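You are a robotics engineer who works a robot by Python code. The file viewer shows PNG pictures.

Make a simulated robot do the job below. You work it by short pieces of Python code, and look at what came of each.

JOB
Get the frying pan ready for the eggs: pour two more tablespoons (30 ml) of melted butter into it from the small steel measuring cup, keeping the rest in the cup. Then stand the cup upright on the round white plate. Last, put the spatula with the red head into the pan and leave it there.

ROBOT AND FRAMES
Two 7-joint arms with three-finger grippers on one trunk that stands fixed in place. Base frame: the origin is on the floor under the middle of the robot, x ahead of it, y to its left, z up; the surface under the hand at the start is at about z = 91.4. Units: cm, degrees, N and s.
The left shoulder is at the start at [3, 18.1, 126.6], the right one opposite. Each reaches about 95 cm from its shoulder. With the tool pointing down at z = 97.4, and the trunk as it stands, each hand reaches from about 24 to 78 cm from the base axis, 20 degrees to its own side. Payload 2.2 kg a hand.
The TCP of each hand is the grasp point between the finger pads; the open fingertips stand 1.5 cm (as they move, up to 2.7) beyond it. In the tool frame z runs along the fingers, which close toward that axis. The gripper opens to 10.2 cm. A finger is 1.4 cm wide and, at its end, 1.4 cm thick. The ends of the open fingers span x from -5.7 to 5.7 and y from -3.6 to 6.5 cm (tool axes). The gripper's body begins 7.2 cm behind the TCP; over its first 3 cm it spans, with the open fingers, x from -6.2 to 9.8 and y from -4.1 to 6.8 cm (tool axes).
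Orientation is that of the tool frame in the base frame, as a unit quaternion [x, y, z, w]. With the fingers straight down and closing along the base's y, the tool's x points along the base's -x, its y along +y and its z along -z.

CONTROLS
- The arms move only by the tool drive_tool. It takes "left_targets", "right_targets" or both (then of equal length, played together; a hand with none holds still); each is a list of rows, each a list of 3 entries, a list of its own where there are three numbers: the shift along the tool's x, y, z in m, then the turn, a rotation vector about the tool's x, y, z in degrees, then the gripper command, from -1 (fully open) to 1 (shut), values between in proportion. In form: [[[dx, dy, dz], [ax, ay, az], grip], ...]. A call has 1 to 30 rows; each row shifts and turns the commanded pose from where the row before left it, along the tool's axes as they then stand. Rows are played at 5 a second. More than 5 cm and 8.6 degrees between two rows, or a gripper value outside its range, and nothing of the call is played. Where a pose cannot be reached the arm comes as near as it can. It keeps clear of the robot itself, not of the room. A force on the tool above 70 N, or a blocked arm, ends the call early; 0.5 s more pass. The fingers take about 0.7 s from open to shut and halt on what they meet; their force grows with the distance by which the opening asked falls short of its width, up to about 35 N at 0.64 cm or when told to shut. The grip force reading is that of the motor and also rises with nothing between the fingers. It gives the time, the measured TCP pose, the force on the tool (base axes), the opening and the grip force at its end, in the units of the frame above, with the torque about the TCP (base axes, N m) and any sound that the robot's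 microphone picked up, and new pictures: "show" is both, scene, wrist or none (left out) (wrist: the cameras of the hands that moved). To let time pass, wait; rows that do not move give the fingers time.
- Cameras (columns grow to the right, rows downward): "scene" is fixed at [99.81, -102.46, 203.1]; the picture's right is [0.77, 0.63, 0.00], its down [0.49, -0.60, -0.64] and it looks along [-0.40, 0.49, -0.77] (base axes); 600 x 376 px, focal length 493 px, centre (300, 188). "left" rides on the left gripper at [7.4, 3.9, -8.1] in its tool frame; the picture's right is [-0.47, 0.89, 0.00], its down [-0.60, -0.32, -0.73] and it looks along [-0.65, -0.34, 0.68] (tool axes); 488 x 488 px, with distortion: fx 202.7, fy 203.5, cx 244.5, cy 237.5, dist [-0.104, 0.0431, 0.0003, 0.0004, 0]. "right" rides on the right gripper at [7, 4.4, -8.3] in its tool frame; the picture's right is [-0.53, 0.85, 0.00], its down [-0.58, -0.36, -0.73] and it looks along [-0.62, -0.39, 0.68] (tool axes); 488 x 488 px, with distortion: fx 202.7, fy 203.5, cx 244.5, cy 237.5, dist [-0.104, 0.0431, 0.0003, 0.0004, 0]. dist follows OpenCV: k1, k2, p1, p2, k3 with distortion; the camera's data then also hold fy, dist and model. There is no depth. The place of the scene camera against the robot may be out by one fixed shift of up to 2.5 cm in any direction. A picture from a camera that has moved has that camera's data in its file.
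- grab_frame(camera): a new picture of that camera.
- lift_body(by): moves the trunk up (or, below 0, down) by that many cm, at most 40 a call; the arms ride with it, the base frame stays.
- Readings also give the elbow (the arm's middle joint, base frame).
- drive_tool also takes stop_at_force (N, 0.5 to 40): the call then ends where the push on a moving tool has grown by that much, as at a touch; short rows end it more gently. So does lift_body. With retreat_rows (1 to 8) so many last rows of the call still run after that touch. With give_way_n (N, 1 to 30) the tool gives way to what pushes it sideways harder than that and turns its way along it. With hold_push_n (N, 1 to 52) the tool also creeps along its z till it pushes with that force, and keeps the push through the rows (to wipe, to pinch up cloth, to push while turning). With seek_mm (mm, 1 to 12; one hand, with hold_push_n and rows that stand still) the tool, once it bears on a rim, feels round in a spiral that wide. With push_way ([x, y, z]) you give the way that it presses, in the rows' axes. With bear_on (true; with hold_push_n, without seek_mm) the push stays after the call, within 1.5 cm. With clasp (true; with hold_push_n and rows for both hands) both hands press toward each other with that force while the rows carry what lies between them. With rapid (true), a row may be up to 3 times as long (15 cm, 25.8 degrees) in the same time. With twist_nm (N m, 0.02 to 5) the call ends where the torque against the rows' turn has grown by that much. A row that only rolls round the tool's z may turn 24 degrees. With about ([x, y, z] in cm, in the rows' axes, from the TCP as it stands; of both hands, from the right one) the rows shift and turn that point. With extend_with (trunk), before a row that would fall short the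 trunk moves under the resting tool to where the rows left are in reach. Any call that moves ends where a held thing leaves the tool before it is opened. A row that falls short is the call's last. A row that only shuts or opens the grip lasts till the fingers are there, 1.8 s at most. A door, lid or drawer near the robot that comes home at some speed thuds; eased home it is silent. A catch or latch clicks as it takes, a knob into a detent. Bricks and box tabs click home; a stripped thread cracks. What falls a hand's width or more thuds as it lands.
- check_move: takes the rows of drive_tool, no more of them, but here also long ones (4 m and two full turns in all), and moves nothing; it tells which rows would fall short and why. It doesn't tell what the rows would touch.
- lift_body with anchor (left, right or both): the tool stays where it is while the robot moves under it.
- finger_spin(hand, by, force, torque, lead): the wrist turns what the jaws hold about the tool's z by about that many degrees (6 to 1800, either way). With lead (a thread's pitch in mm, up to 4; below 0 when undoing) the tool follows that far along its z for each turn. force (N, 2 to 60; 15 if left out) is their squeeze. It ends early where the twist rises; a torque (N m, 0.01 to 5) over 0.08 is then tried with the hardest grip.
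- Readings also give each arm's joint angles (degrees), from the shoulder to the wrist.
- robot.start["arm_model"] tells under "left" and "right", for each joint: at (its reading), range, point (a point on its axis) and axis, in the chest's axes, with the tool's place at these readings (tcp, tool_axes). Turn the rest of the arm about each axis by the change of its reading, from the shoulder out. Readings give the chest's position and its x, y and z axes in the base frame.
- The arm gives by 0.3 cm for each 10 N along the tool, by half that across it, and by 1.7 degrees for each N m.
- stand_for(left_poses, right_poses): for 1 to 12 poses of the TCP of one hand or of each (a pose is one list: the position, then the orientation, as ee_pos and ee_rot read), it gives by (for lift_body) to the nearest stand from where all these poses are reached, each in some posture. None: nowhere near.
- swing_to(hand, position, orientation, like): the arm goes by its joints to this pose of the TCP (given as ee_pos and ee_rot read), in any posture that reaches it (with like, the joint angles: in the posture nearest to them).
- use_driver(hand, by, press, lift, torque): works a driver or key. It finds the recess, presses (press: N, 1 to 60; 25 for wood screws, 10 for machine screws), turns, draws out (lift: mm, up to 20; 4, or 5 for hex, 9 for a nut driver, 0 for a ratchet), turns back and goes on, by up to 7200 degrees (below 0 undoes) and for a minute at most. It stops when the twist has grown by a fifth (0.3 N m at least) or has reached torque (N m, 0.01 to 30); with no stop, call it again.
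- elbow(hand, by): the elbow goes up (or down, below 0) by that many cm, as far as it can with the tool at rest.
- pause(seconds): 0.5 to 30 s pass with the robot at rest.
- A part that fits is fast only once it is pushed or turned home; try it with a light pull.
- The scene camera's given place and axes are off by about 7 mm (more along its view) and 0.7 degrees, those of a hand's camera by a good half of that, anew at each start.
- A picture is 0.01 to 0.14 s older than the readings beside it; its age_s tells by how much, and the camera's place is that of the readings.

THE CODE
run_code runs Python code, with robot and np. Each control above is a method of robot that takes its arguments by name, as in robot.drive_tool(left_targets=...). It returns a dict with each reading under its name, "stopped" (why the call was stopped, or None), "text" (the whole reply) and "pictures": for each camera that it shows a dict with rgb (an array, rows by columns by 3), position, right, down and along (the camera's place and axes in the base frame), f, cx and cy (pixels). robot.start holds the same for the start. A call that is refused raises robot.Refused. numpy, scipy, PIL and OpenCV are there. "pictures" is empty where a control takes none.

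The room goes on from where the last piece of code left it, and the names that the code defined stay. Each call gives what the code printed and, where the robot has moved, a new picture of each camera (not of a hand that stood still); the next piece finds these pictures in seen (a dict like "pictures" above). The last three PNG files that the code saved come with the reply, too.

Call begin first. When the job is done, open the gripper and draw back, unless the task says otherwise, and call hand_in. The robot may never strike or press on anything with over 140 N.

Request:
begin()

```text
The code runs in /workdir/runs/start0.
t: 0.0
left_ee_pos: [56.94, -4.76, 128.67]
left_ee_rot: [-0.001, 1.0, 0.001, -0.001]
left_contact_force: [-0.3, -0.3, -0.4]
left_torque: [0.01, 0.02, 0.03]
left_grip_width: 10.0
left_grip_force: 0.0
left_joint angles: [-29.2, 43.8, -3.7, 72.0, -17.8, 78.5, 34.4]
left_elbow: [27.24, 13.99, 155.35]
right_ee_pos: [32.84, -50.1, 137.91]
right_ee_rot: [0.0, 1.0, 0.002, 0.0]
right_contact_force: [-1.0, 0.5, -0.5]
right_torque: [0.01, 0.01, 0.0]
right_grip_width: 9.95
right_grip_force: 0.0
right_joint angles: [31.4, -11.2, 11.6, 85.5, -17.1, 83.6, -31.1]
right_elbow: [3.25, -31.02, 161.41]
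trunk travel left (down, up): [-35.0, 19.0]
chest position: [0.42, -0.16, 126.39]
chest axes: [[1.0, -0.0002, -0.0026], [0.0002, 1.0, 0.0016], [0.0026, -0.0016, 1.0]]
at 0 s; pictures: scene, right, left
```

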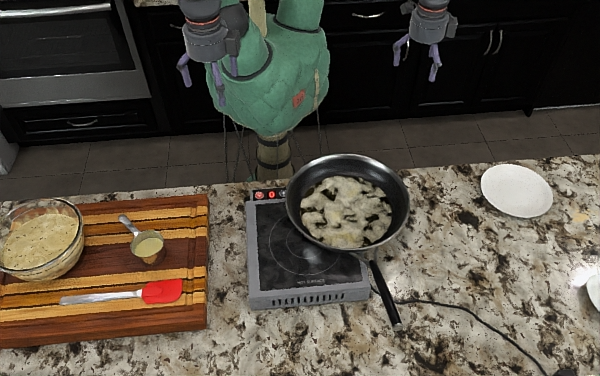

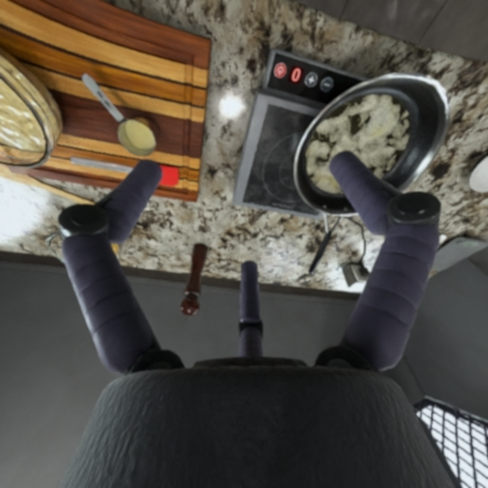

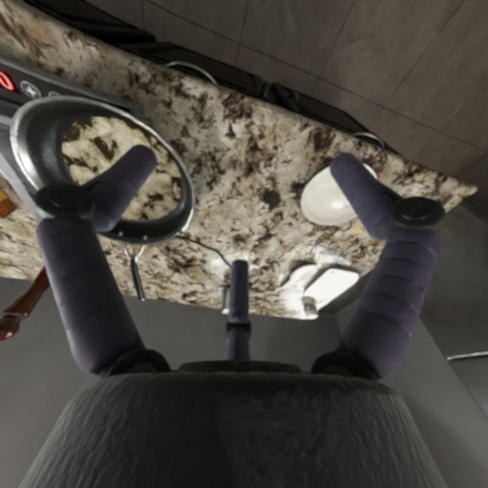

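```python
import numpy as np, cv2, json
from PIL import Image
s=robot.start
for k,v in s.items():
    if k=='pictures':
        for c,p in v.items():
            print(c,{kk:(vv if kk!='rgb' else vv.shape) for kk,vv in p.items()})
    else: print(k, v)
import os; print(os.listdir('.'))
def crop(p,box,scale,name):
    im=Image.fromarray(np.asarray(p['rgb']).astype(np.uint8)).crop(box)
    im=im.resize((int(im.width*scale),int(im.height*scale)),Image.BICUBIC); im.save(name)
crop(s['pictures']['scene'],(0,170,240,360),5,'a.png')
crop(s['pictures']['right'],(0,0,244,244),4,'b.png')
crop(s['pictures']['scene'],(220,130,600,376),3,'c.png')
```

```text
stopped None
text t: 0.0
left_ee_pos: [56.94, -4.76, 128.67]
left_ee_rot: [-0.001, 1.0, 0.001, -0.001]
left_contact_force: [-0.3, -0.3, -0.4]
left_torque: [0.01, 0.02, 0.03]
left_grip_width: 10.0
left_grip_force: 0.0
left_joint angles: [-29.2, 43.8, -3.7, 72.0, -17.8, 78.5, 34.4]
left_elbow: [27.24, 13.99, 155.35]
right_ee_pos: [32.84, -50.1, 137.91]
right_ee_rot: [0.0, 1.0, 0.002, 0.0]
right_contact_force: [-1.0, 0.5, -0.5]
right_torque: [0.01, 0.01, 0.0]
right_grip_width: 9.95
right_grip_force: 0.0
right_joint angles: [31.4, -11.2, 11.6, 85.5, -17.1, 83.6, -31.1]
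right_elbow: [3.25, -31.02, 161.41]
trunk travel left (down, up): [-35.0, 19.0]
chest position: [0.42, -0.16, 126.39]
chest axes: [[1.0, -0.0002, -0.0026], [0.0002, 1.0, 0.0016], [0.0026, -0.0016, 1.0]]
t 0.0
left_ee_pos [56.94, -4.76, 128.67]
left_ee_rot [-0.001, 1.0, 0.001, -0.001]
left_contact_force [-0.3, -0.3, -0.4]
left_torque [0.01, 0.02, 0.03]
left_grip_width 10.0
left_grip_force 0.0
left_joint angles [-29.2, 43.8, -3.7, 72.0, -17.8, 78.5, 34.4]
left_elbow [27.24, 13.99, 155.35]
right_ee_pos [32.84, -50.1, 137.91]
right_ee_rot [0.0, 1.0, 0.002, 0.0]
right_contact_force [-1.0, 0.5, -0.5]
right_torque [0.01, 0.01, 0.0]
right_grip_width 9.95
right_grip_force 0.0
right_joint angles [31.4, -11.2, 11.6, 85.5, -17.1, 83.6, -31.1]
right_elbow [3.25, -31.02, 161.41]
trunk travel left (down, up) [-35.0, 19.0]
chest position [0.42, -0.16, 126.39]
chest axes [[1.0, -0.0002, -0.0026], [0.0002, 1.0, 0.0016], [0.0026, -0.0016, 1.0]]
scene {'position': array([  99.81, -102.46,  203.1 ]), 'right': array([0.7739, 0.6333, 0.    ]), 'down': array([ 0.4872, -0.5954, -0.6388]), 'along': array([-0.4045,  0.4944, -0.7693]), 'f': 493.3, 'cx': 300.0, 'cy': 188.0, 'age_s': 0.089, 'rgb': (376, 600, 3)}
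right {'position': array([ 25.86, -45.75, 146.29]), 'right': array([5.349e-01, 8.449e-01, 2.000e-04]), 'down': array([ 0.5771, -0.3655,  0.7303]), 'along': array([ 0.6171, -0.3905, -0.6831]), 'f': 202.7, 'cx': 244.5, 'cy': 237.5, 'fy': 203.5, 'dist': array([-0.104 ,  0.0431,  0.0003,  0.0004,  0.    ]), 'model': 'radial', 'age_s': 0.017, 'rgb': (488, 488, 3)}
left {'position': array([ 49.41,  -0.76, 136.8 ]), 'right': array([0.4658, 0.8849, 0.0015]), 'down': array([ 0.6042, -0.3192,  0.7301]), 'along': array([ 0.6465, -0.3392, -0.6833]), 'f': 202.7, 'cx': 244.5, 'cy': 237.5, 'fy': 203.5, 'dist': array([-0.104 ,  0.0431,  0.0003,  0.0004,  0.    ]), 'model': 'radial', 'age_s': 0.041, 'rgb': (488, 488, 3)}
arm_model {'left': {'at': [-29.19, 43.75, -3.69, 72.01, -17.81, 78.48, 34.37], 'range': [[-129.0, 129.0], [-84.0, 118.0], [-26.0, 95.0], [2.0, 147.0], [-164.0, 164.0], [-115.0, 115.0], [-172.0, 172.0]], 'point': [[2.72, 12.56, -15.61], [2.67, 18.33, 0.11], [13.94, 17.06, 15.01], [26.96, 14.3, 28.71], [37.15, 8.73, 30.1], [56.18, -4.28, 25.51], [56.21, -4.3, 18.51]], 'axis': [[-0.0024, 0.3444, 0.9388], [0.4885, 0.8196, -0.2994], [0.4885, 0.8196, -0.2994], [0.4885, 0.8196, -0.2994], [-0.8095, 0.5538, 0.1952], [0.5647, 0.8253, 0.0005], [-0.0041, 0.0022, 1.0]], 'slides': [False, False, False, False, False, False, False], 'tcp': [56.27, -4.33, 2.66], 'tool_axes': [[-1.0, 0.0003, -0.0041], [0.0003, 1.0, -0.0022], [0.0041, -0.0022, -1.0]]}, 'right': {'at': [31.45, -11.23, 11.62, 85.48, -17.09, 83.55, -31.1], 'range': [[-129.0, 129.0], [-84.0, 118.0], [-26.0, 95.0], [2.0, 147.0], [-164.0, 164.0], [-115.0, 115.0], [-172.0, 172.0]], 'point': [[2.72, -12.2, -15.57], [2.67, -17.92, 0.17], [-0.48, -22.4, 18.07], [2.82, -30.71, 34.95], [12.0, -37.55, 37.37], [32.0, -49.62, 34.84], [32.03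, -49.64, 27.84]], 'axis': [[0.0024, 0.3414, -0.9399], [0.521, 0.8019, 0.2926], [0.521, 0.8019, 0.2926], [0.521, 0.8019, 0.2926], [0.8512, -0.5137, -0.1077], [0.5167, 0.8561, 0.0004], [0.0042, -0.002, -1.0]], 'slides': [False, False, False, False, False, False, False], 'tcp': [32.1, -49.67, 11.99], 'tool_axes': [[-1.0, 0.0002, -0.0042], [0.0002, 1.0, -0.002], [0.0042, -0.002, -1.0]]}}
['now.json', '.link', '.new', '.mark', '.shown', 'printed.txt', 'pics']
at 0 s; pictures: a.png, b.png, c.png
```

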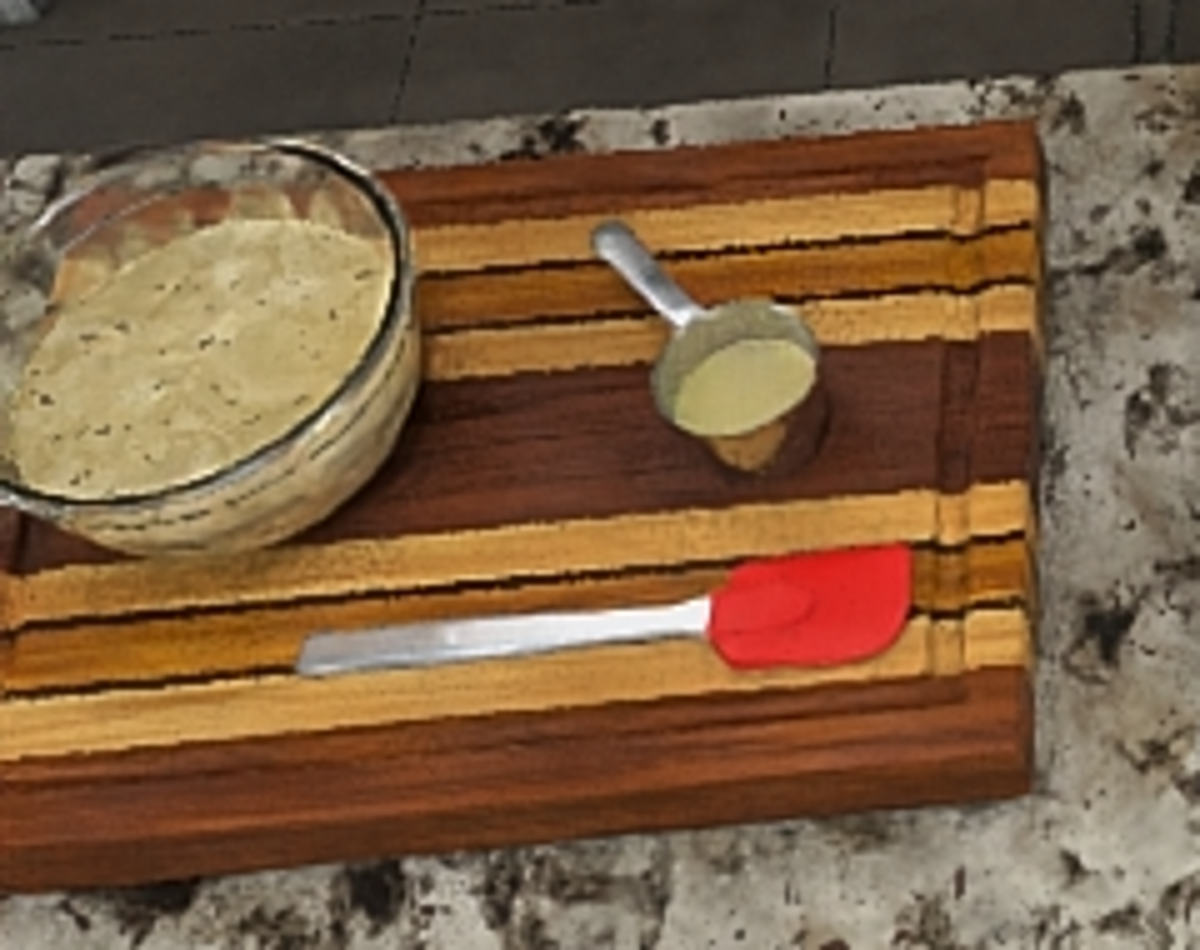

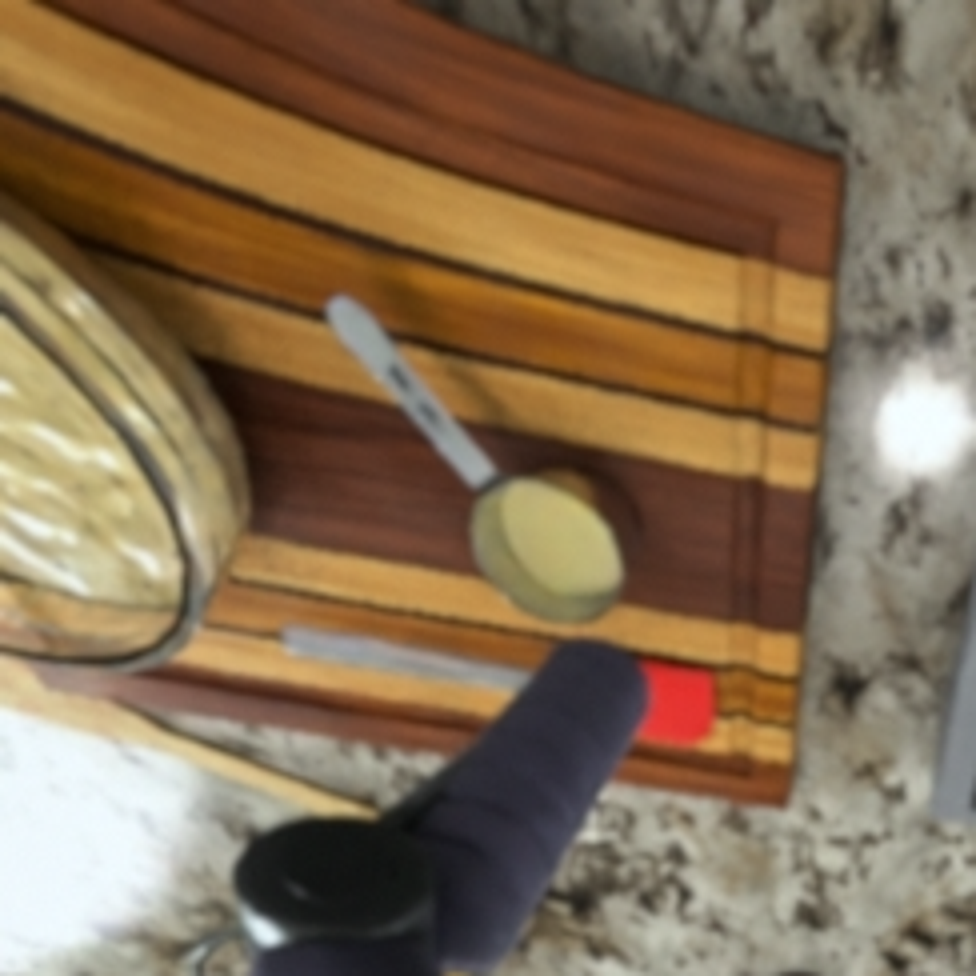

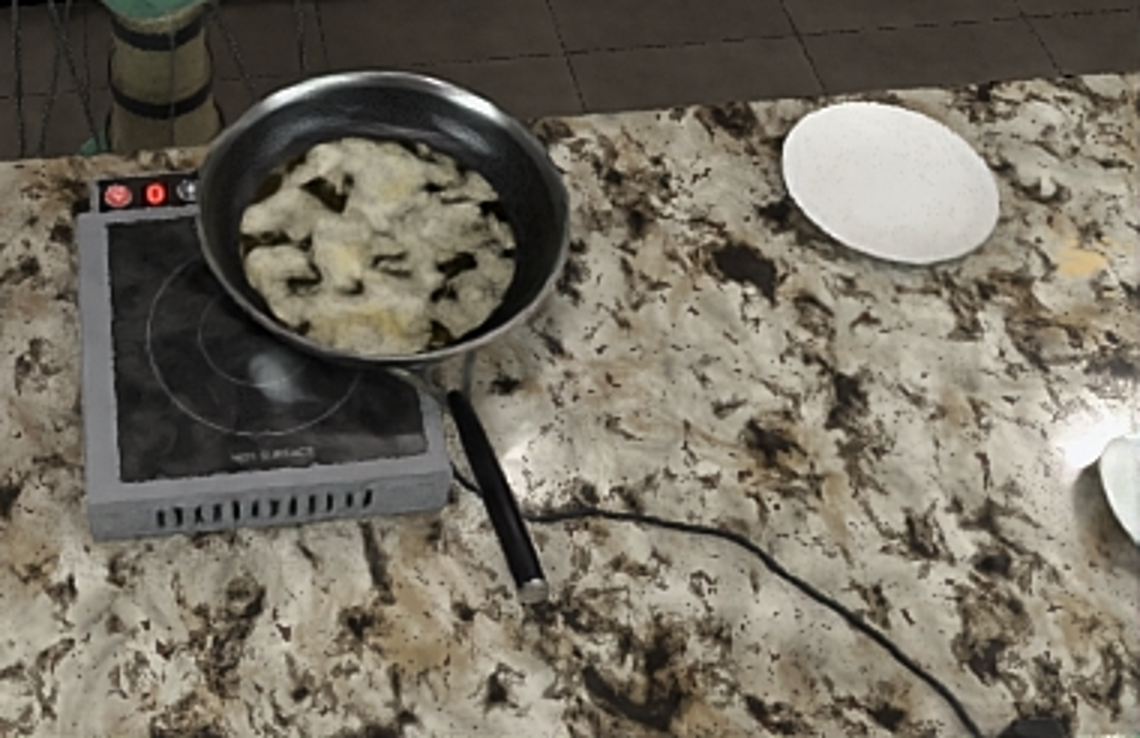

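```python
from scipy.spatial.transform import Rotation as Rot
from scipy.optimize import least_squares
np.set_printoptions(precision=2,suppress=True,linewidth=150)
def Kd(p):
    K=np.array([[p['f'],0,p['cx']],[0,p.get('fy',p['f']),p['cy']],[0,0,1.]])
    d=np.array(p.get('dist',np.zeros(5)),float)
    return K,d
def CR(p): return np.array([p['right'],p['down'],p['along']],float)  # world->cam
def ray(p,u,v):
    K,d=Kd(p)
    n=cv2.undistortPointsIter(np.array([[[u,v]]],float),K,d,None,None,(3,100,1e-9))[0,0]
    r=CR(p).T@np.array([n[0],n[1],1.]); return np.array(p['position'],float), r/np.linalg.norm(r)
def onz(p,u,v,z):
    o,r=ray(p,u,v); return o+r*(z-o[2])/r[2]
def proj(p,X):
    X=np.atleast_2d(np.array(X,float)); K,d=Kd(p)
    c=(X-np.array(p['position']))@CR(p).T
    x=c[:,0]/c[:,2]; y=c[:,1]/c[:,2]; r2=x*x+y*y
    f=1+d[0]*r2+d[1]*r2*r2+d[4]*r2**3
    xd=x*f+2*d[2]*x*y+d[3]*(r2+2*x*x); yd=y*f+d[2]*(r2+2*y*y)+2*d[3]*x*y
    return np.stack([K[0,0]*xd+K[0,2],K[1,1]*yd+K[1,2]],1)
def tri(obs):
    A=np.zeros((3,3));b=np.zeros(3);rs=[]
    for p,u,v in obs:
        o,r=ray(p,u,v); M=np.eye(3)-np.outer(r,r); A+=M;b+=M@o; rs.append((o,M))
    X=np.linalg.solve(A,b); return X,np.array([np.linalg.norm(M@(X-o)) for o,M in rs])
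S0=s['pictures']['scene'];R0=s['pictures']['right'];L0=s['pictures']['left']
print('cup rim c',tri([(S0,735/5,170+367/5),(R0,547/4,548/4)]))
print('handle end',tri([(S0,605/5,170+228/5),(R0,337/4,300/4)]))
print('handle root',tri([(S0,690/5,170+318/5),(R0,485/4,482/4)]))
print('board corner near',tri([(S0,1035/5,170+120/5),(R0,843/4,158/4)]))
print('board corner far',tri([(S0,1030/5,170+750/5),(R0,790/4,803/4)]))
print('spat end',tri([(S0,302/5,170+655/5),(R0,285/4,640/4)]))
print('spat tip',tri([(S0,910/5,170+545/5),(R0,714/4,672/4)]))
print('plate',tri([(S0,517,191),(L0,338,193)]))
print('pan rim c',tri([(S0,348,202),(L0,103,168),(R0,371,145)]))
print('pan handle end',tri([(S0,398,327),(L0,142,299),(R0,311,272)]))
print('0 disp',tri([(S0,271.5,194.5),(L0,5,81),(R0,296,74)]))
```

```text
cup rim c (array([ 27.12, -74.47, 100.24]), array([0.56, 0.56]))
handle end (array([ 14.98, -73.15, 100.27]), array([0.68, 0.68]))
handle root (array([ 23.16, -74.1 , 100.55]), array([0.66, 0.66]))
board corner near (array([ 23.32, -51.27,  94.36]), array([0.39, 0.39]))
board corner far (array([ 50.71, -78.19,  94.69]), array([0.66, 0.66]))
spat end (array([ 21.02, -96.83,  96.23]), array([0.65, 0.65]))
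spat tip (array([ 38.95, -74.6 ,  95.83]), array([0.52, 0.52]))
plate (array([90.41,  8.24, 90.6 ]), array([1.05, 1.05]))
pan rim c (array([ 55.65, -32.02, 101.18]), array([3.1 , 3.31, 1.04]))
pan handle end (array([ 87.68, -57.61, 107.87]), array([0.91, 0.82, 0.12]))
0 disp (array([ 36.77, -39.61,  94.15]), array([0.96, 0.81, 0.27]))
at 0 s; pictures: none, as the robot has not moved
```

```python
import time,datetime
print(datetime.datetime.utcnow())
ST={'last':s}
GR={'left':-1.0,'right':-1.0}
def upd(r): ST['last']=r; return r
def pose(h,r=None):
    r=r or ST['last']; return np.array(r[h+'_ee_pos'],float),Rot.from_quat(r[h+'_ee_rot'])
def brief(r,h):
    p,R=pose(h,r)
    print(h,'t',r['t'],'stop',r['stopped'],'pos',p,'q',np.array2string(R.as_quat(),precision=3),'F',r[h+'_contact_force'],'T',r[h+'_torque'],'w',r[h+'_grip_width'],'gf',r[h+'_grip_force'],'J',r[h+'_joint angles'])
def rows_from(p0,R0,poses,grip):
    rows=[];p,R=p0,R0
    for i,(q,Q) in enumerate(poses):
        d=R.inv().apply(q-p)/100; a=(R.inv()*Q).as_rotvec(degrees=True)
        g=grip[i] if hasattr(grip,'__len__') else grip
        rows.append([[float(x) for x in d],[float(x) for x in a],float(g)]); p,R=q,Q
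    return rows
def interp(p0,R0,p1,R1,cm=3.0,deg=6.0,smooth=False,nmin=1):
    rv=(R0.inv()*R1).as_rotvec(); k=1.57 if smooth else 1
    n=max(nmin,int(np.ceil(k*max(np.linalg.norm(p1-p0)/cm,np.degrees(np.linalg.norm(rv))/deg))))
    ts=np.arange(1,n+1)/n
    if smooth: ts=(1-np.cos(np.pi*ts))/2
    return [(p0+(p1-p0)*t,R0*Rot.from_rotvec(rv*t)) for t in ts]
def play(h,poses,grip=None,start=None,**kw):
    if grip is not None: GR[h]=grip
    p0,R0=start or pose(h)
    rows=rows_from(p0,R0,poses,GR[h])
    for i in range(0,len(rows),30):
        r=upd(robot.drive_tool(**{h+'_targets':rows[i:i+30]},**kw))
        if r['stopped']: break
    return r
def move(h,p1=None,R1=None,grip=None,cm=3.0,deg=6.0,smooth=False,nmin=1,**kw):
    p0,R0=pose(h); p1=p0 if p1 is None else np.array(p1,float); R1=R0 if R1 is None else R1
    r=play(h,interp(p0,R0,p1,R1,cm,deg,smooth,nmin),grip,**kw); brief(r,h); return r
def check(h,plist):
    p0,R0=pose(h)
    r=robot.check_move(**{h+'_targets':rows_from(p0,R0,[(np.array(p,float),R) for p,R in plist],GR[h])}); print(r['text']); return r
def grab(c):
    r=robot.grab_frame(camera=c)
    return r['pictures'][c]
RD=Rot.from_quat([0,1,0,0])
def Rz(a): return Rot.from_euler('z',a,degrees=True)
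for T in (1,5,5,5):
    r=upd(robot.pause(seconds=T)); print(T,r['right_contact_force'],r['right_torque'],r['left_contact_force'],r['left_torque'])
print(r['text'])
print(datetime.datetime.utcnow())
```

```text
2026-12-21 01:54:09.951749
1 [0.3, -0.3, -0.7] [0.01, 0.01, 0.02] [-0.6, 0.4, -0.4] [0.01, -0.01, 0.01]
5 [-0.4, 0.4, -0.2] [0.0, 0.0, 0.03] [-0.3, 0.9, 0.2] [0.04, 0.0, 0.0]
5 [0.7, 0.8, 0.2] [0.01, -0.01, -0.02] [-0.5, 0.6, 0.7] [0.01, -0.01, 0.02]
5 [0.1, -0.2, 0.3] [-0.03, -0.01, 0.01] [-0.1, 0.6, -0.7] [0.02, 0.01, -0.01]
t: 16.0
left_ee_pos: [56.96, -4.72, 128.71]
left_ee_rot: [-0.001, 1.0, 0.001, -0.001]
left_contact_force: [-0.1, 0.6, -0.7]
left_mean force: [0.07, -0.12, -0.1]
left_torque: [0.02, 0.01, -0.01]
left_grip_width: 10.0
left_grip_force: 0.1
left_joint angles: [-29.2, 43.8, -3.7, 71.9, -17.8, 78.7, 34.3]
left_elbow: [27.24, 13.99, 155.35]
right_ee_pos: [32.87, -50.08, 137.93]
right_ee_rot: [0.0, 1.0, 0.002, 0.0]
right_contact_force: [0.1, -0.2, 0.3]
right_mean force: [0.04, -0.01, -0.01]
right_torque: [-0.03, -0.01, 0.01]
right_grip_width: 9.95
right_grip_force: 0.1
right_joint angles: [31.4, -11.2, 11.6, 85.4, -17.1, 83.7, -31.1]
right_elbow: [3.3, -30.78, 161.47]
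trunk travel left (down, up): [-35.0, 19.0]
chest position: [0.43, -0.16, 126.39]
chest axes: [[1.0, 0.0, -0.0026], [0.0, 1.0, 0.0016], [0.0026, -0.0016, 1.0]]
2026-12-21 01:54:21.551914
at 16 s; pictures: scene
```

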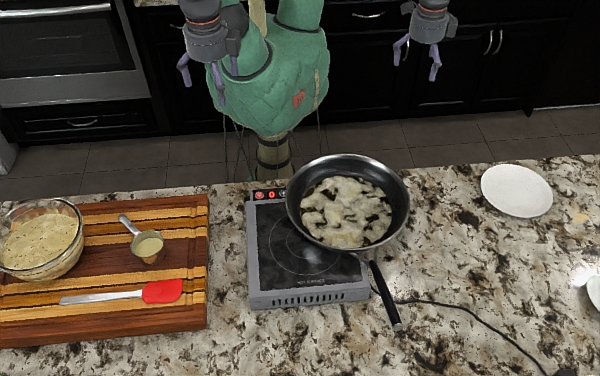

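```python
for T in (30,30,30,30):
    r=upd(robot.pause(seconds=T)); print(T,r['t'],r['right_mean force'],r['left_mean force'])
```

```text
30 46.0 [0.01, 0.0, -0.01] [-0.01, -0.03, 0.03]
30 76.0 [0.04, -0.01, -0.02] [0.02, -0.04, -0.01]
30 106.0 [-0.03, -0.02, 0.03] [-0.02, 0.0, -0.01]
30 136.0 [-0.01, -0.02, 0.01] [-0.01, -0.01, 0.02]
at 136 s; pictures: scene
```

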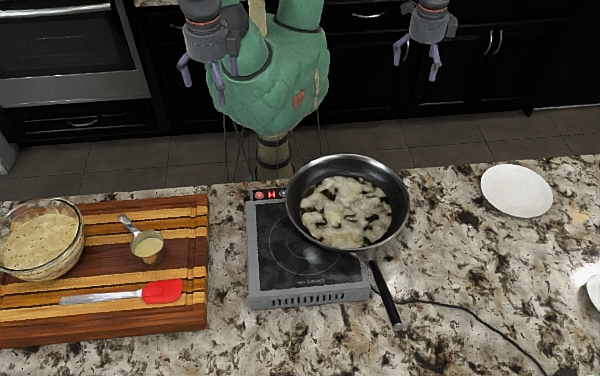

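```python
ims=[]
for i in range(6):
    upd(robot.pause(seconds=0.6))
    p=grab('right'); ims.append(cv2.resize(np.asarray(p['rgb'])[45:105,260:350],None,fx=4,fy=4,interpolation=cv2.INTER_CUBIC))
Image.fromarray(np.vstack([np.hstack(ims[:3]),np.hstack(ims[3:])]).astype(np.uint8)).save('a.png')
print(robot.grab_frame(camera='scene')['text'])
```

```text
taken
at 140 s; pictures: scene, a.png
```

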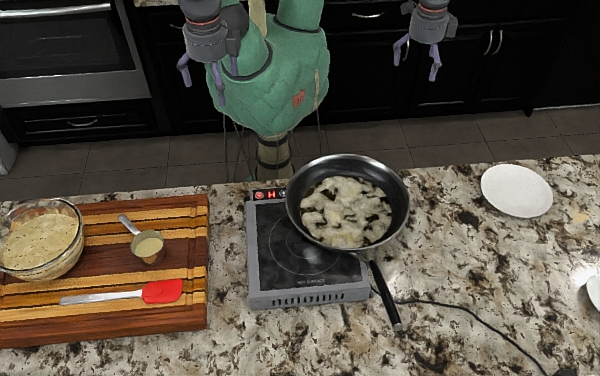

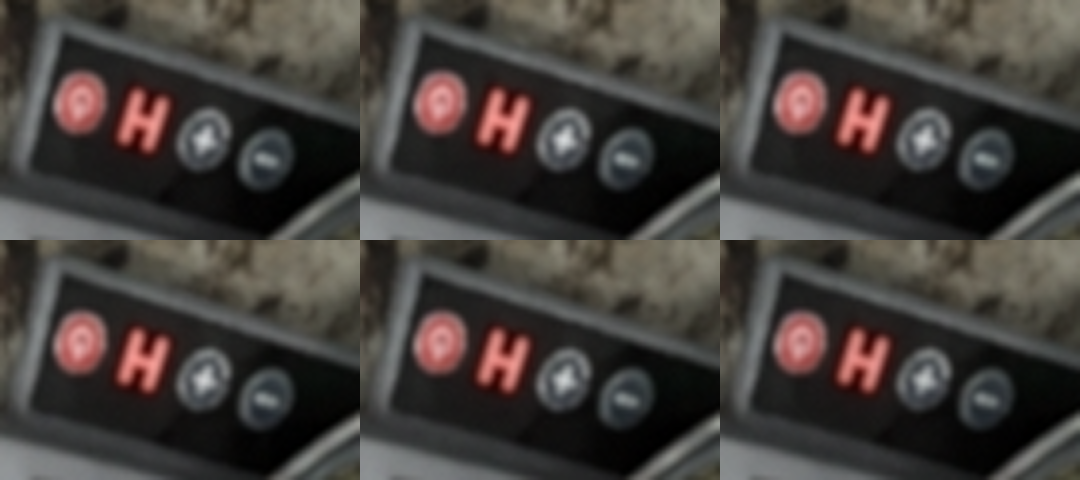

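```python
V=[]  # saved views
def snap(c,tag=''):
    r=upd(robot.pause(seconds=0.6)); p=dict(grab(c)); p['rgb']=np.asarray(p['rgb']).astype(np.uint8); p['cam']=c; p['tag']=tag
    if c!='scene': p['tp'],p['tR']=pose(c)
    V.append(p); print('view',len(V)-1,c,tag,p['position']); return p
def big(p,name,scale=2,box=None):
    box=box or (0,0,p['rgb'].shape[1],p['rgb'].shape[0]); crop(p,box,scale,name)
check('right',[([27,-72,116],RD)])
move('right',[27,-72,120],RD,smooth=True,cm=4)
p=snap('right'); big(p,'a.png')
```

```text
every row is in reach
right t 143.1 stop None pos [ 26.7  -72.07 120.46] q [ 0.001  1.    -0.002 -0.002] F [0.0, -0.1, 0.0] T [0.0, -0.01, -0.01] w 9.95 gf 0.1 J [62.2, 12.1, 13.4, 69.6, -10.2, 67.0, -59.7]
view 0 right  [ 19.67 -67.6  128.74]
at 144 s; pictures: scene, right, a.png
```

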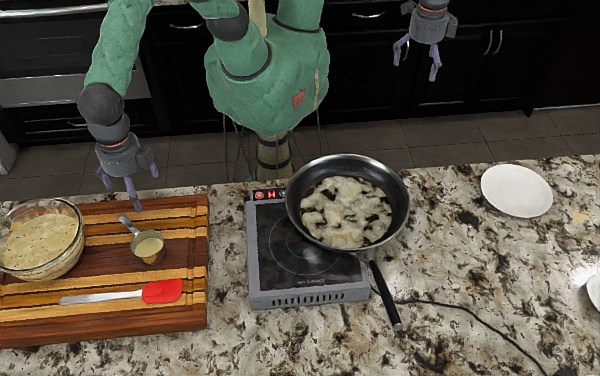

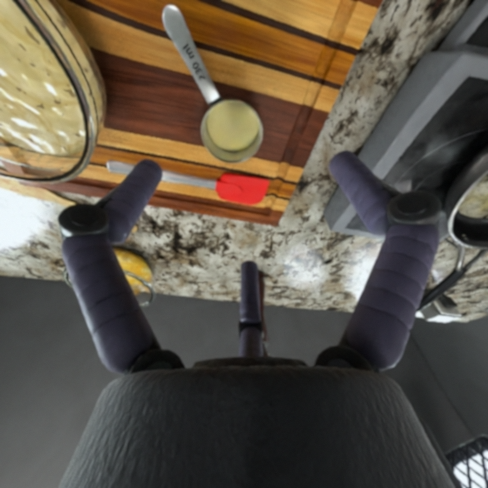

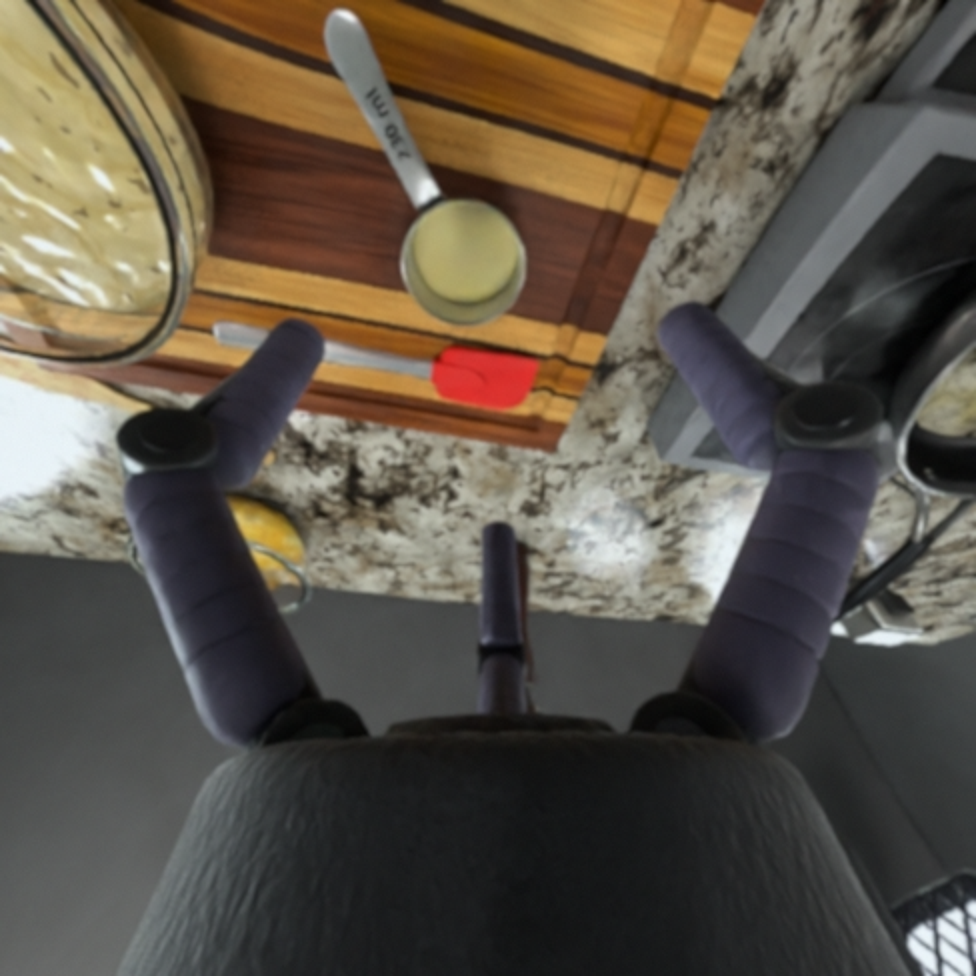

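```python
print(pose('right')[0])
for (P,yaw) in [([27,-74,112],0),([33,-70,114],-50),([24,-70,113],-100),([30,-76,113],45)]:
    move('right',P,Rz(yaw)*RD,smooth=True,cm=4,deg=8)
    snap('right')
Image.fromarray(np.vstack([np.hstack([V[1]['rgb'],V[2]['rgb']]),np.hstack([V[3]['rgb'],V[4]['rgb']])])).resize((1464,1464),Image.BICUBIC).save('a.png')
```

```text
[ 26.72 -72.09 120.44]
right t 145.0 stop None pos [ 27.15 -73.97 111.79] q [0.    1.    0.001 0.004] F [0.3, -0.5, -0.4] T [-0.06, -0.02, 0.01] w 9.95 gf 0.0 J [64.4, 19.1, 16.0, 67.5, -9.4, 59.2, -60.9]
view 1 right  [ 19.96 -69.41 120.09]
right t 148.0 stop None pos [ 32.94 -69.86 113.97] q [ 0.421  0.907 -0.003 -0.001] F [-0.4, -0.5, -0.1] T [-0.04, 0.05, 0.02] w 9.95 gf 0.0 J [56.3, 16.6, 17.3, 68.4, -13.0, 61.1, -1.9]
view 2 right  [ 31.83 -61.62 122.21]
right t 150.9 stop None pos [ 23.99 -70.01 113.  ] q [ 0.766  0.643  0.004 -0.003] F [0.1, -0.5, 0.1] T [0.01, -0.03, 0.0] w 9.95 gf 0.1 J [65.6, 8.9, 21.3, 76.0, -9.4, 56.1, 38.4]
view 3 right  [ 29.45 -63.94 121.51]
right t 157.7 stop None pos [ 30.06 -76.11 113.15] q [-0.38   0.925 -0.002 -0.002] F [0.0, -0.6, -0.2] T [-0.01, -0.04, -0.03] w 9.95 gf 0.1 J [62.3, 25.6, 11.8, 59.8, -10.2, 64.9, -104.2]
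view 4 right  [ 21.87 -77.83 121.42]
at 158 s; pictures: scene, right, a.png
```

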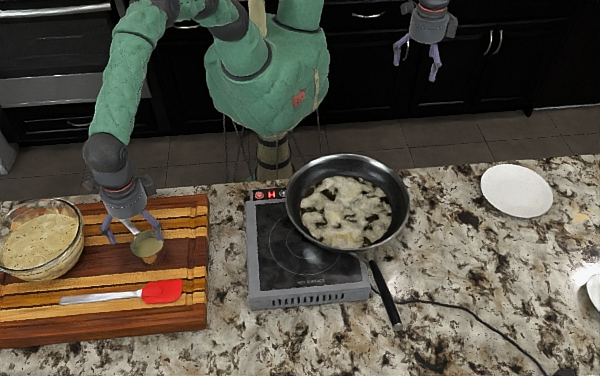

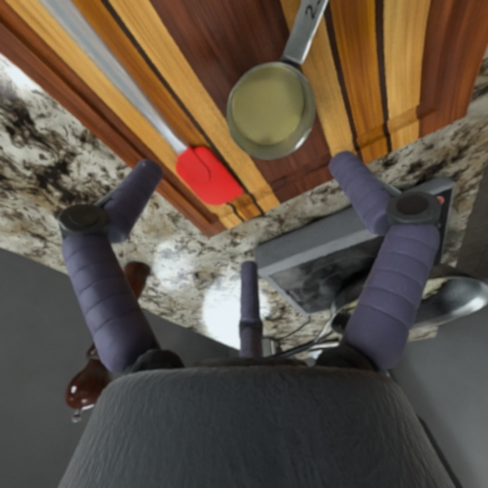

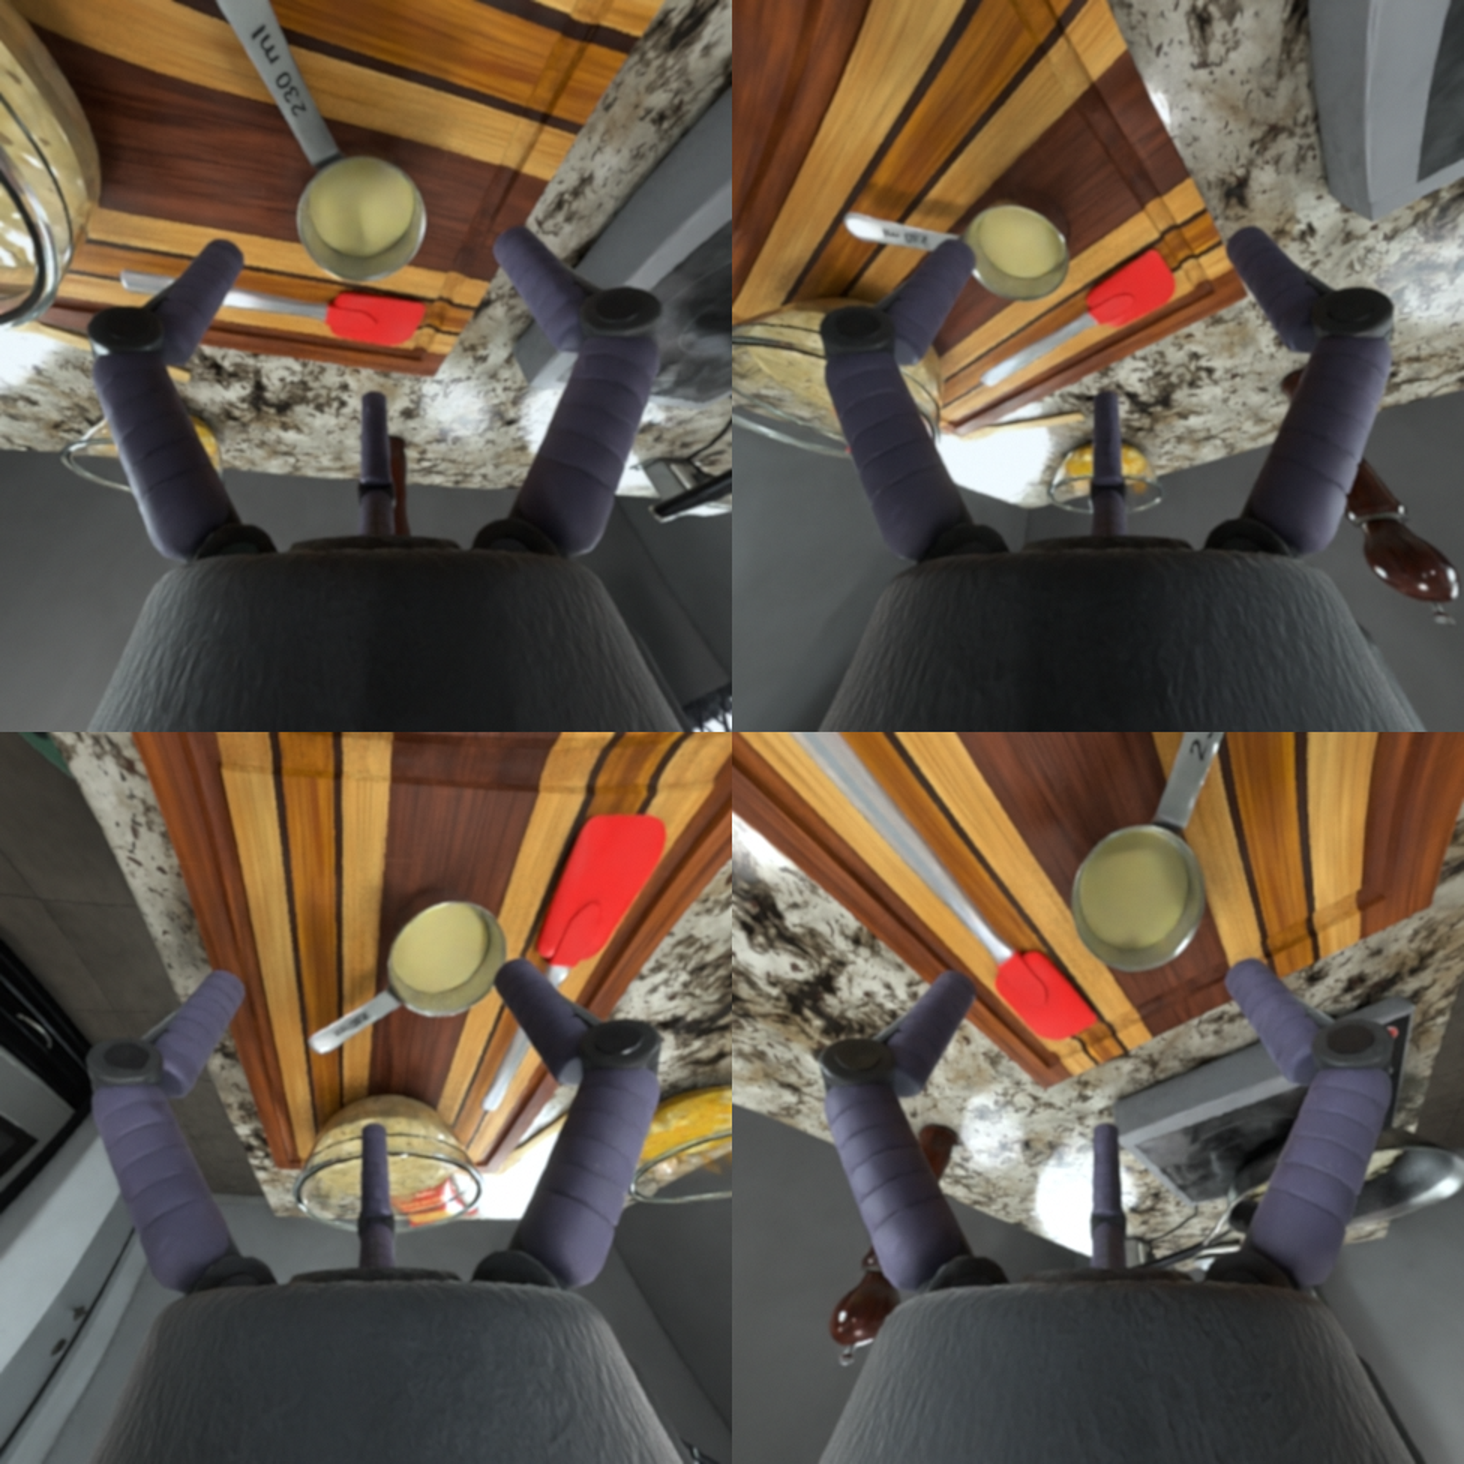

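```python
def rectify(p,z,x0,x1,y0,y1,res):
    xs=np.arange(x0,x1,res); ys=np.arange(y0,y1,res)
    # image: rows = -x (x1 at top), cols = -y (y1 at left)
    Y,X=np.meshgrid(ys[::-1],xs[::-1]); P=np.stack([X.ravel(),Y.ravel(),np.full(X.size,z)],1)
    c=(P-np.array(p['position']))@CR(p).T
    uv=proj(p,P); bad=(c[:,2]<=0.1)|(np.hypot(c[:,0],c[:,1])>2.2*c[:,2]); uv[bad]=-100
    u=uv[:,0].reshape(X.shape).astype(np.float32); v=uv[:,1].reshape(X.shape).astype(np.float32)
    return cv2.remap(np.asarray(p['rgb']).astype(np.uint8),u,v,cv2.INTER_CUBIC),u,v,X,Y
def handmask():
    m=np.ones((488,488),np.uint8)*255
    cv2.fillPoly(m,[np.array([[50,488],[95,375],[55,250],[52,205],[100,195],[140,152],[170,165],[135,245],[175,345],[232,350],[234,255],[266,255],[270,350],[325,345],[375,245],[322,165],[350,143],[395,185],[447,190],[447,250],[410,370],[460,488]])],0)
    m[:4]=0;m[-4:]=0;m[:,:4]=0;m[:,-4:]=0
    return m
HM=handmask()
def matches(views,z,box,res=0.12,maxd=2.5):
    sift=cv2.SIFT_create(contrastThreshold=0.02); F=[]
    for p in views:
        im,u,v,X,Y=rectify(p,z,*box,res)
        m=cv2.remap(HM,u,v,cv2.INTER_NEAREST) if p.get('cam')!='scene' else ((u>2)&(u<597)&(v>2)&(v<373)).astype(np.uint8)*255
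        m=cv2.erode(m,np.ones((9,9),np.uint8))
        kp,de=sift.detectAndCompute(cv2.cvtColor(im,cv2.COLOR_RGB2GRAY),m)
        pts=np.array([k.pt for k in kp]); W=np.stack([X[0,0]-pts[:,1]*res,Y[0,0]-pts[:,0]*res,np.full(len(pts),z)],1)
        F.append((W,proj(p,W),de))
    M=[];bf=cv2.BFMatcher()
    for i in range(len(views)):
        for j in range(i+1,len(views)):
            n=0
            for a,b in bf.knnMatch(F[i][2],F[j][2],k=2):
                if a.distance<0.75*b.distance and np.linalg.norm(F[i][0][a.queryIdx]-F[j][0][a.trainIdx])<maxd:
                    M.append((i,j,F[i][1][a.queryIdx],F[j][1][a.trainIdx]));n+=1
            print((i,j,n),end=' ')
    print();return M
R0=dict(R0);R0['cam']='right';R0['rgb']=np.asarray(R0['rgb']).astype(np.uint8)
L0=dict(L0);L0['cam']='left';L0['rgb']=np.asarray(L0['rgb']).astype(np.uint8)
S0=dict(S0);S0['cam']='scene';S0['rgb']=np.asarray(S0['rgb']).astype(np.uint8)
im=rectify(S0,91.4,-10,120,-130,40,0.15)[0]; Image.fromarray(im).save('a.png')
im=rectify(R0,91.4,-10,120,-130,40,0.15)[0]; Image.fromarray(im).save('b.png')
vs=[R0]+V[:5]
M=matches(vs,91.4,(0,90,-130,-20))
```

```text
(0, 1, 75) (0, 2, 48) (0, 3, 55) (0, 4, 4) (0, 5, 55) (1, 2, 230) (1, 3, 127) (1, 4, 14) (1, 5, 74) (2, 3, 83) (2, 4, 16) (2, 5, 52) (3, 4, 31) (3, 5, 22) (4, 5, 20)
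at 158 s; pictures: a.png, b.png
```

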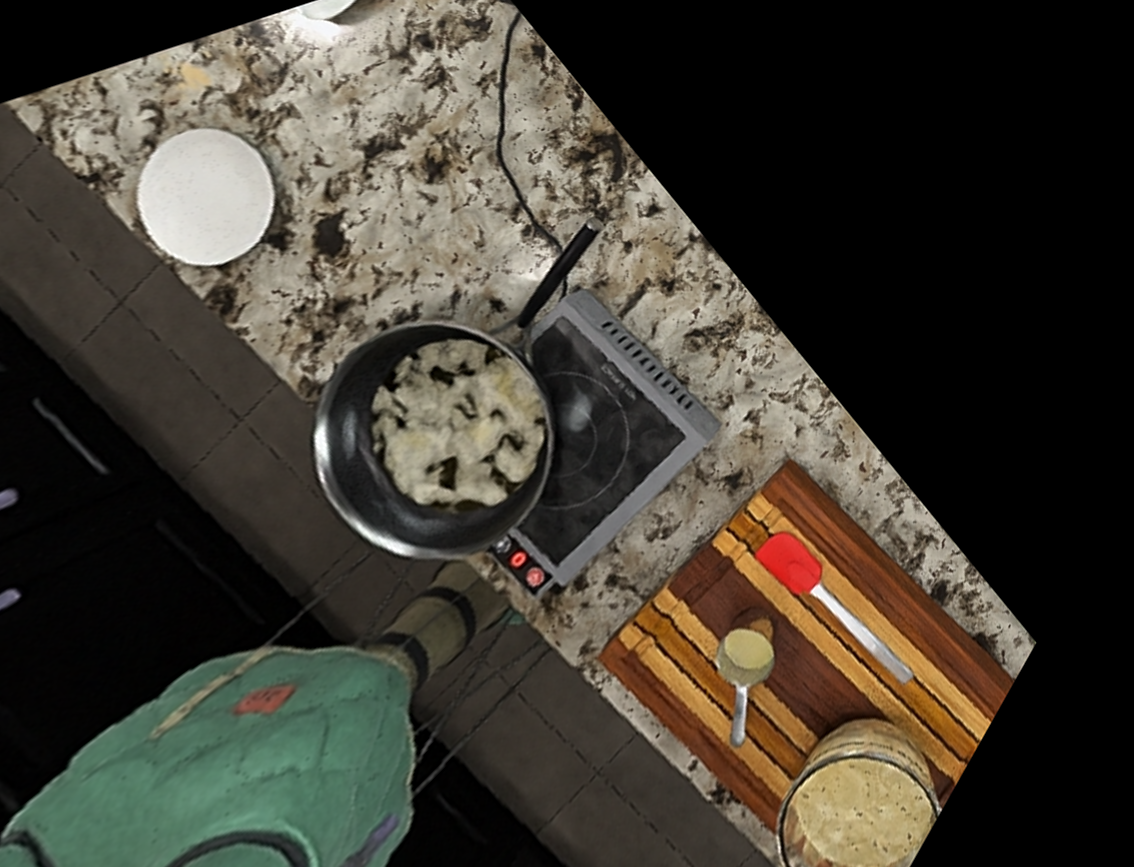

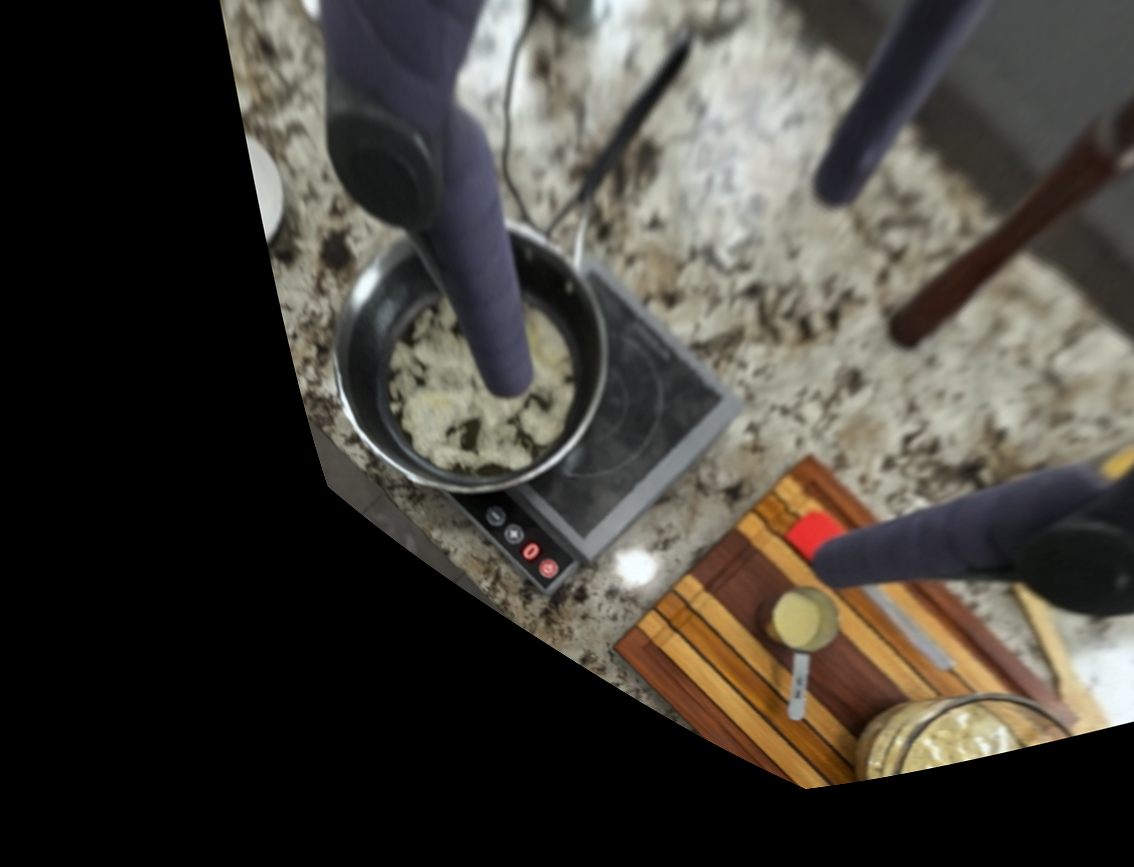

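```python
CAL={'right':np.zeros(6),'left':np.zeros(6),'scene':np.zeros(6)}
def corr(p,x=None):
    x=CAL[p['cam']] if x is None else x
    q=dict(p); C=CR(p); q['position']=np.array(p['position'])+C.T@x[:3]
    C2=Rot.from_rotvec(x[3:6],degrees=True).as_matrix()@C
    q['right'],q['down'],q['along']=C2; return q
def rays(p,uv):
    K,d=Kd(p); n=cv2.undistortPointsIter(np.array(uv,float).reshape(-1,1,2),K,d,None,None,(3,50,1e-9))[:,0]
    r=np.c_[n,np.ones(len(n))]@CR(p); return r/np.linalg.norm(r,axis=1,keepdims=True)
def onzs(p,uv,z):
    r=rays(p,uv); o=np.array(p['position']); return o+r*((z-o[2])/r[:,2])[:,None]
def calib(vs,M,cams,zfix=None):
    from collections import defaultdict
    G=defaultdict(list)
    for i,j,a,b in M: G[(i,j)].append(np.r_[a,b])
    G={k:np.array(v) for k,v in G.items()}; n=len(vs); nc=len(cams)
    def res(x,parts=False):
        cs=[]
        for i,p in enumerate(vs):
            xc=x[6*cams.index(p['cam']):6*cams.index(p['cam'])+6] if p['cam'] in cams else CAL[p['cam']]
            cs.append(corr(p,xc+x[6*nc+1+6*i:6*nc+1+6*i+6]))
        z=x[6*nc]; out=[]
        for (i,j),A in G.items():
            Pi=onzs(cs[i],A[:,:2],z); Pj=onzs(cs[j],A[:,2:],z)
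            out.append(np.c_[proj(cs[j],Pi)-A[:,2:],proj(cs[i],Pj)-A[:,:2]]*0.7)
        e=np.vstack(out)
        if parts: return e
        e=e/0.5; w=1/np.sqrt(1+(e**2).sum(1,keepdims=True)/6)   # robust
        pri=[x[:6*nc]/np.tile([.6,.6,.6,.6,.6,.6],nc)*0.7,x[6*nc+1:]/np.tile([.03,.03,.03,.05,.05,.05],n)]
        if zfix: pri.append([(z-zfix)/0.05])
        return np.concatenate([(e*w).ravel()]+pri)
    x0=np.zeros(6*nc+1+6*n); x0[6*nc]=91.4
    for k,c in enumerate(cams): x0[6*k:6*k+6]=CAL[c]
    o=least_squares(res,x0); e=res(o.x,True); en=np.linalg.norm(e,axis=1)
    print('median err',np.median(en),'inl',(en<1.5).mean(),'z',o.x[6*nc], 'before',np.median(np.linalg.norm(res(x0,True),axis=1)))
    sd=np.sqrt(np.diag(np.linalg.inv(o.jac.T@o.jac)))
    for k,c in enumerate(cams): print(c,o.x[6*k:6*k+6],sd[6*k:6*k+6])
    print(o.x[6*nc+1:].reshape(-1,6))
    return o.x
x=calib(vs,M,['right'])
```

```text
median err 0.4562486084056626 inl 0.8079470198675497 z 91.20721979765344 before 1.6698249592719947
right [-0.09  0.23  0.45 -0.23 -0.04 -0.41] [0.04 0.61 0.56 0.05 0.1  0.1 ]
[[-0.    0.   -0.02  0.   -0.03  0.03]
 [ 0.04 -0.03  0.04 -0.01 -0.04 -0.03]
 [-0.04  0.01  0.01 -0.02  0.05 -0.  ]
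 [-0.01  0.05 -0.    0.09  0.03 -0.04]
 [-0.01 -0.03 -0.01 -0.06 -0.01  0.06]
 [ 0.02 -0.01 -0.01 -0.   -0.   -0.02]]
at 158 s; pictures: none, as the robot has not moved
```

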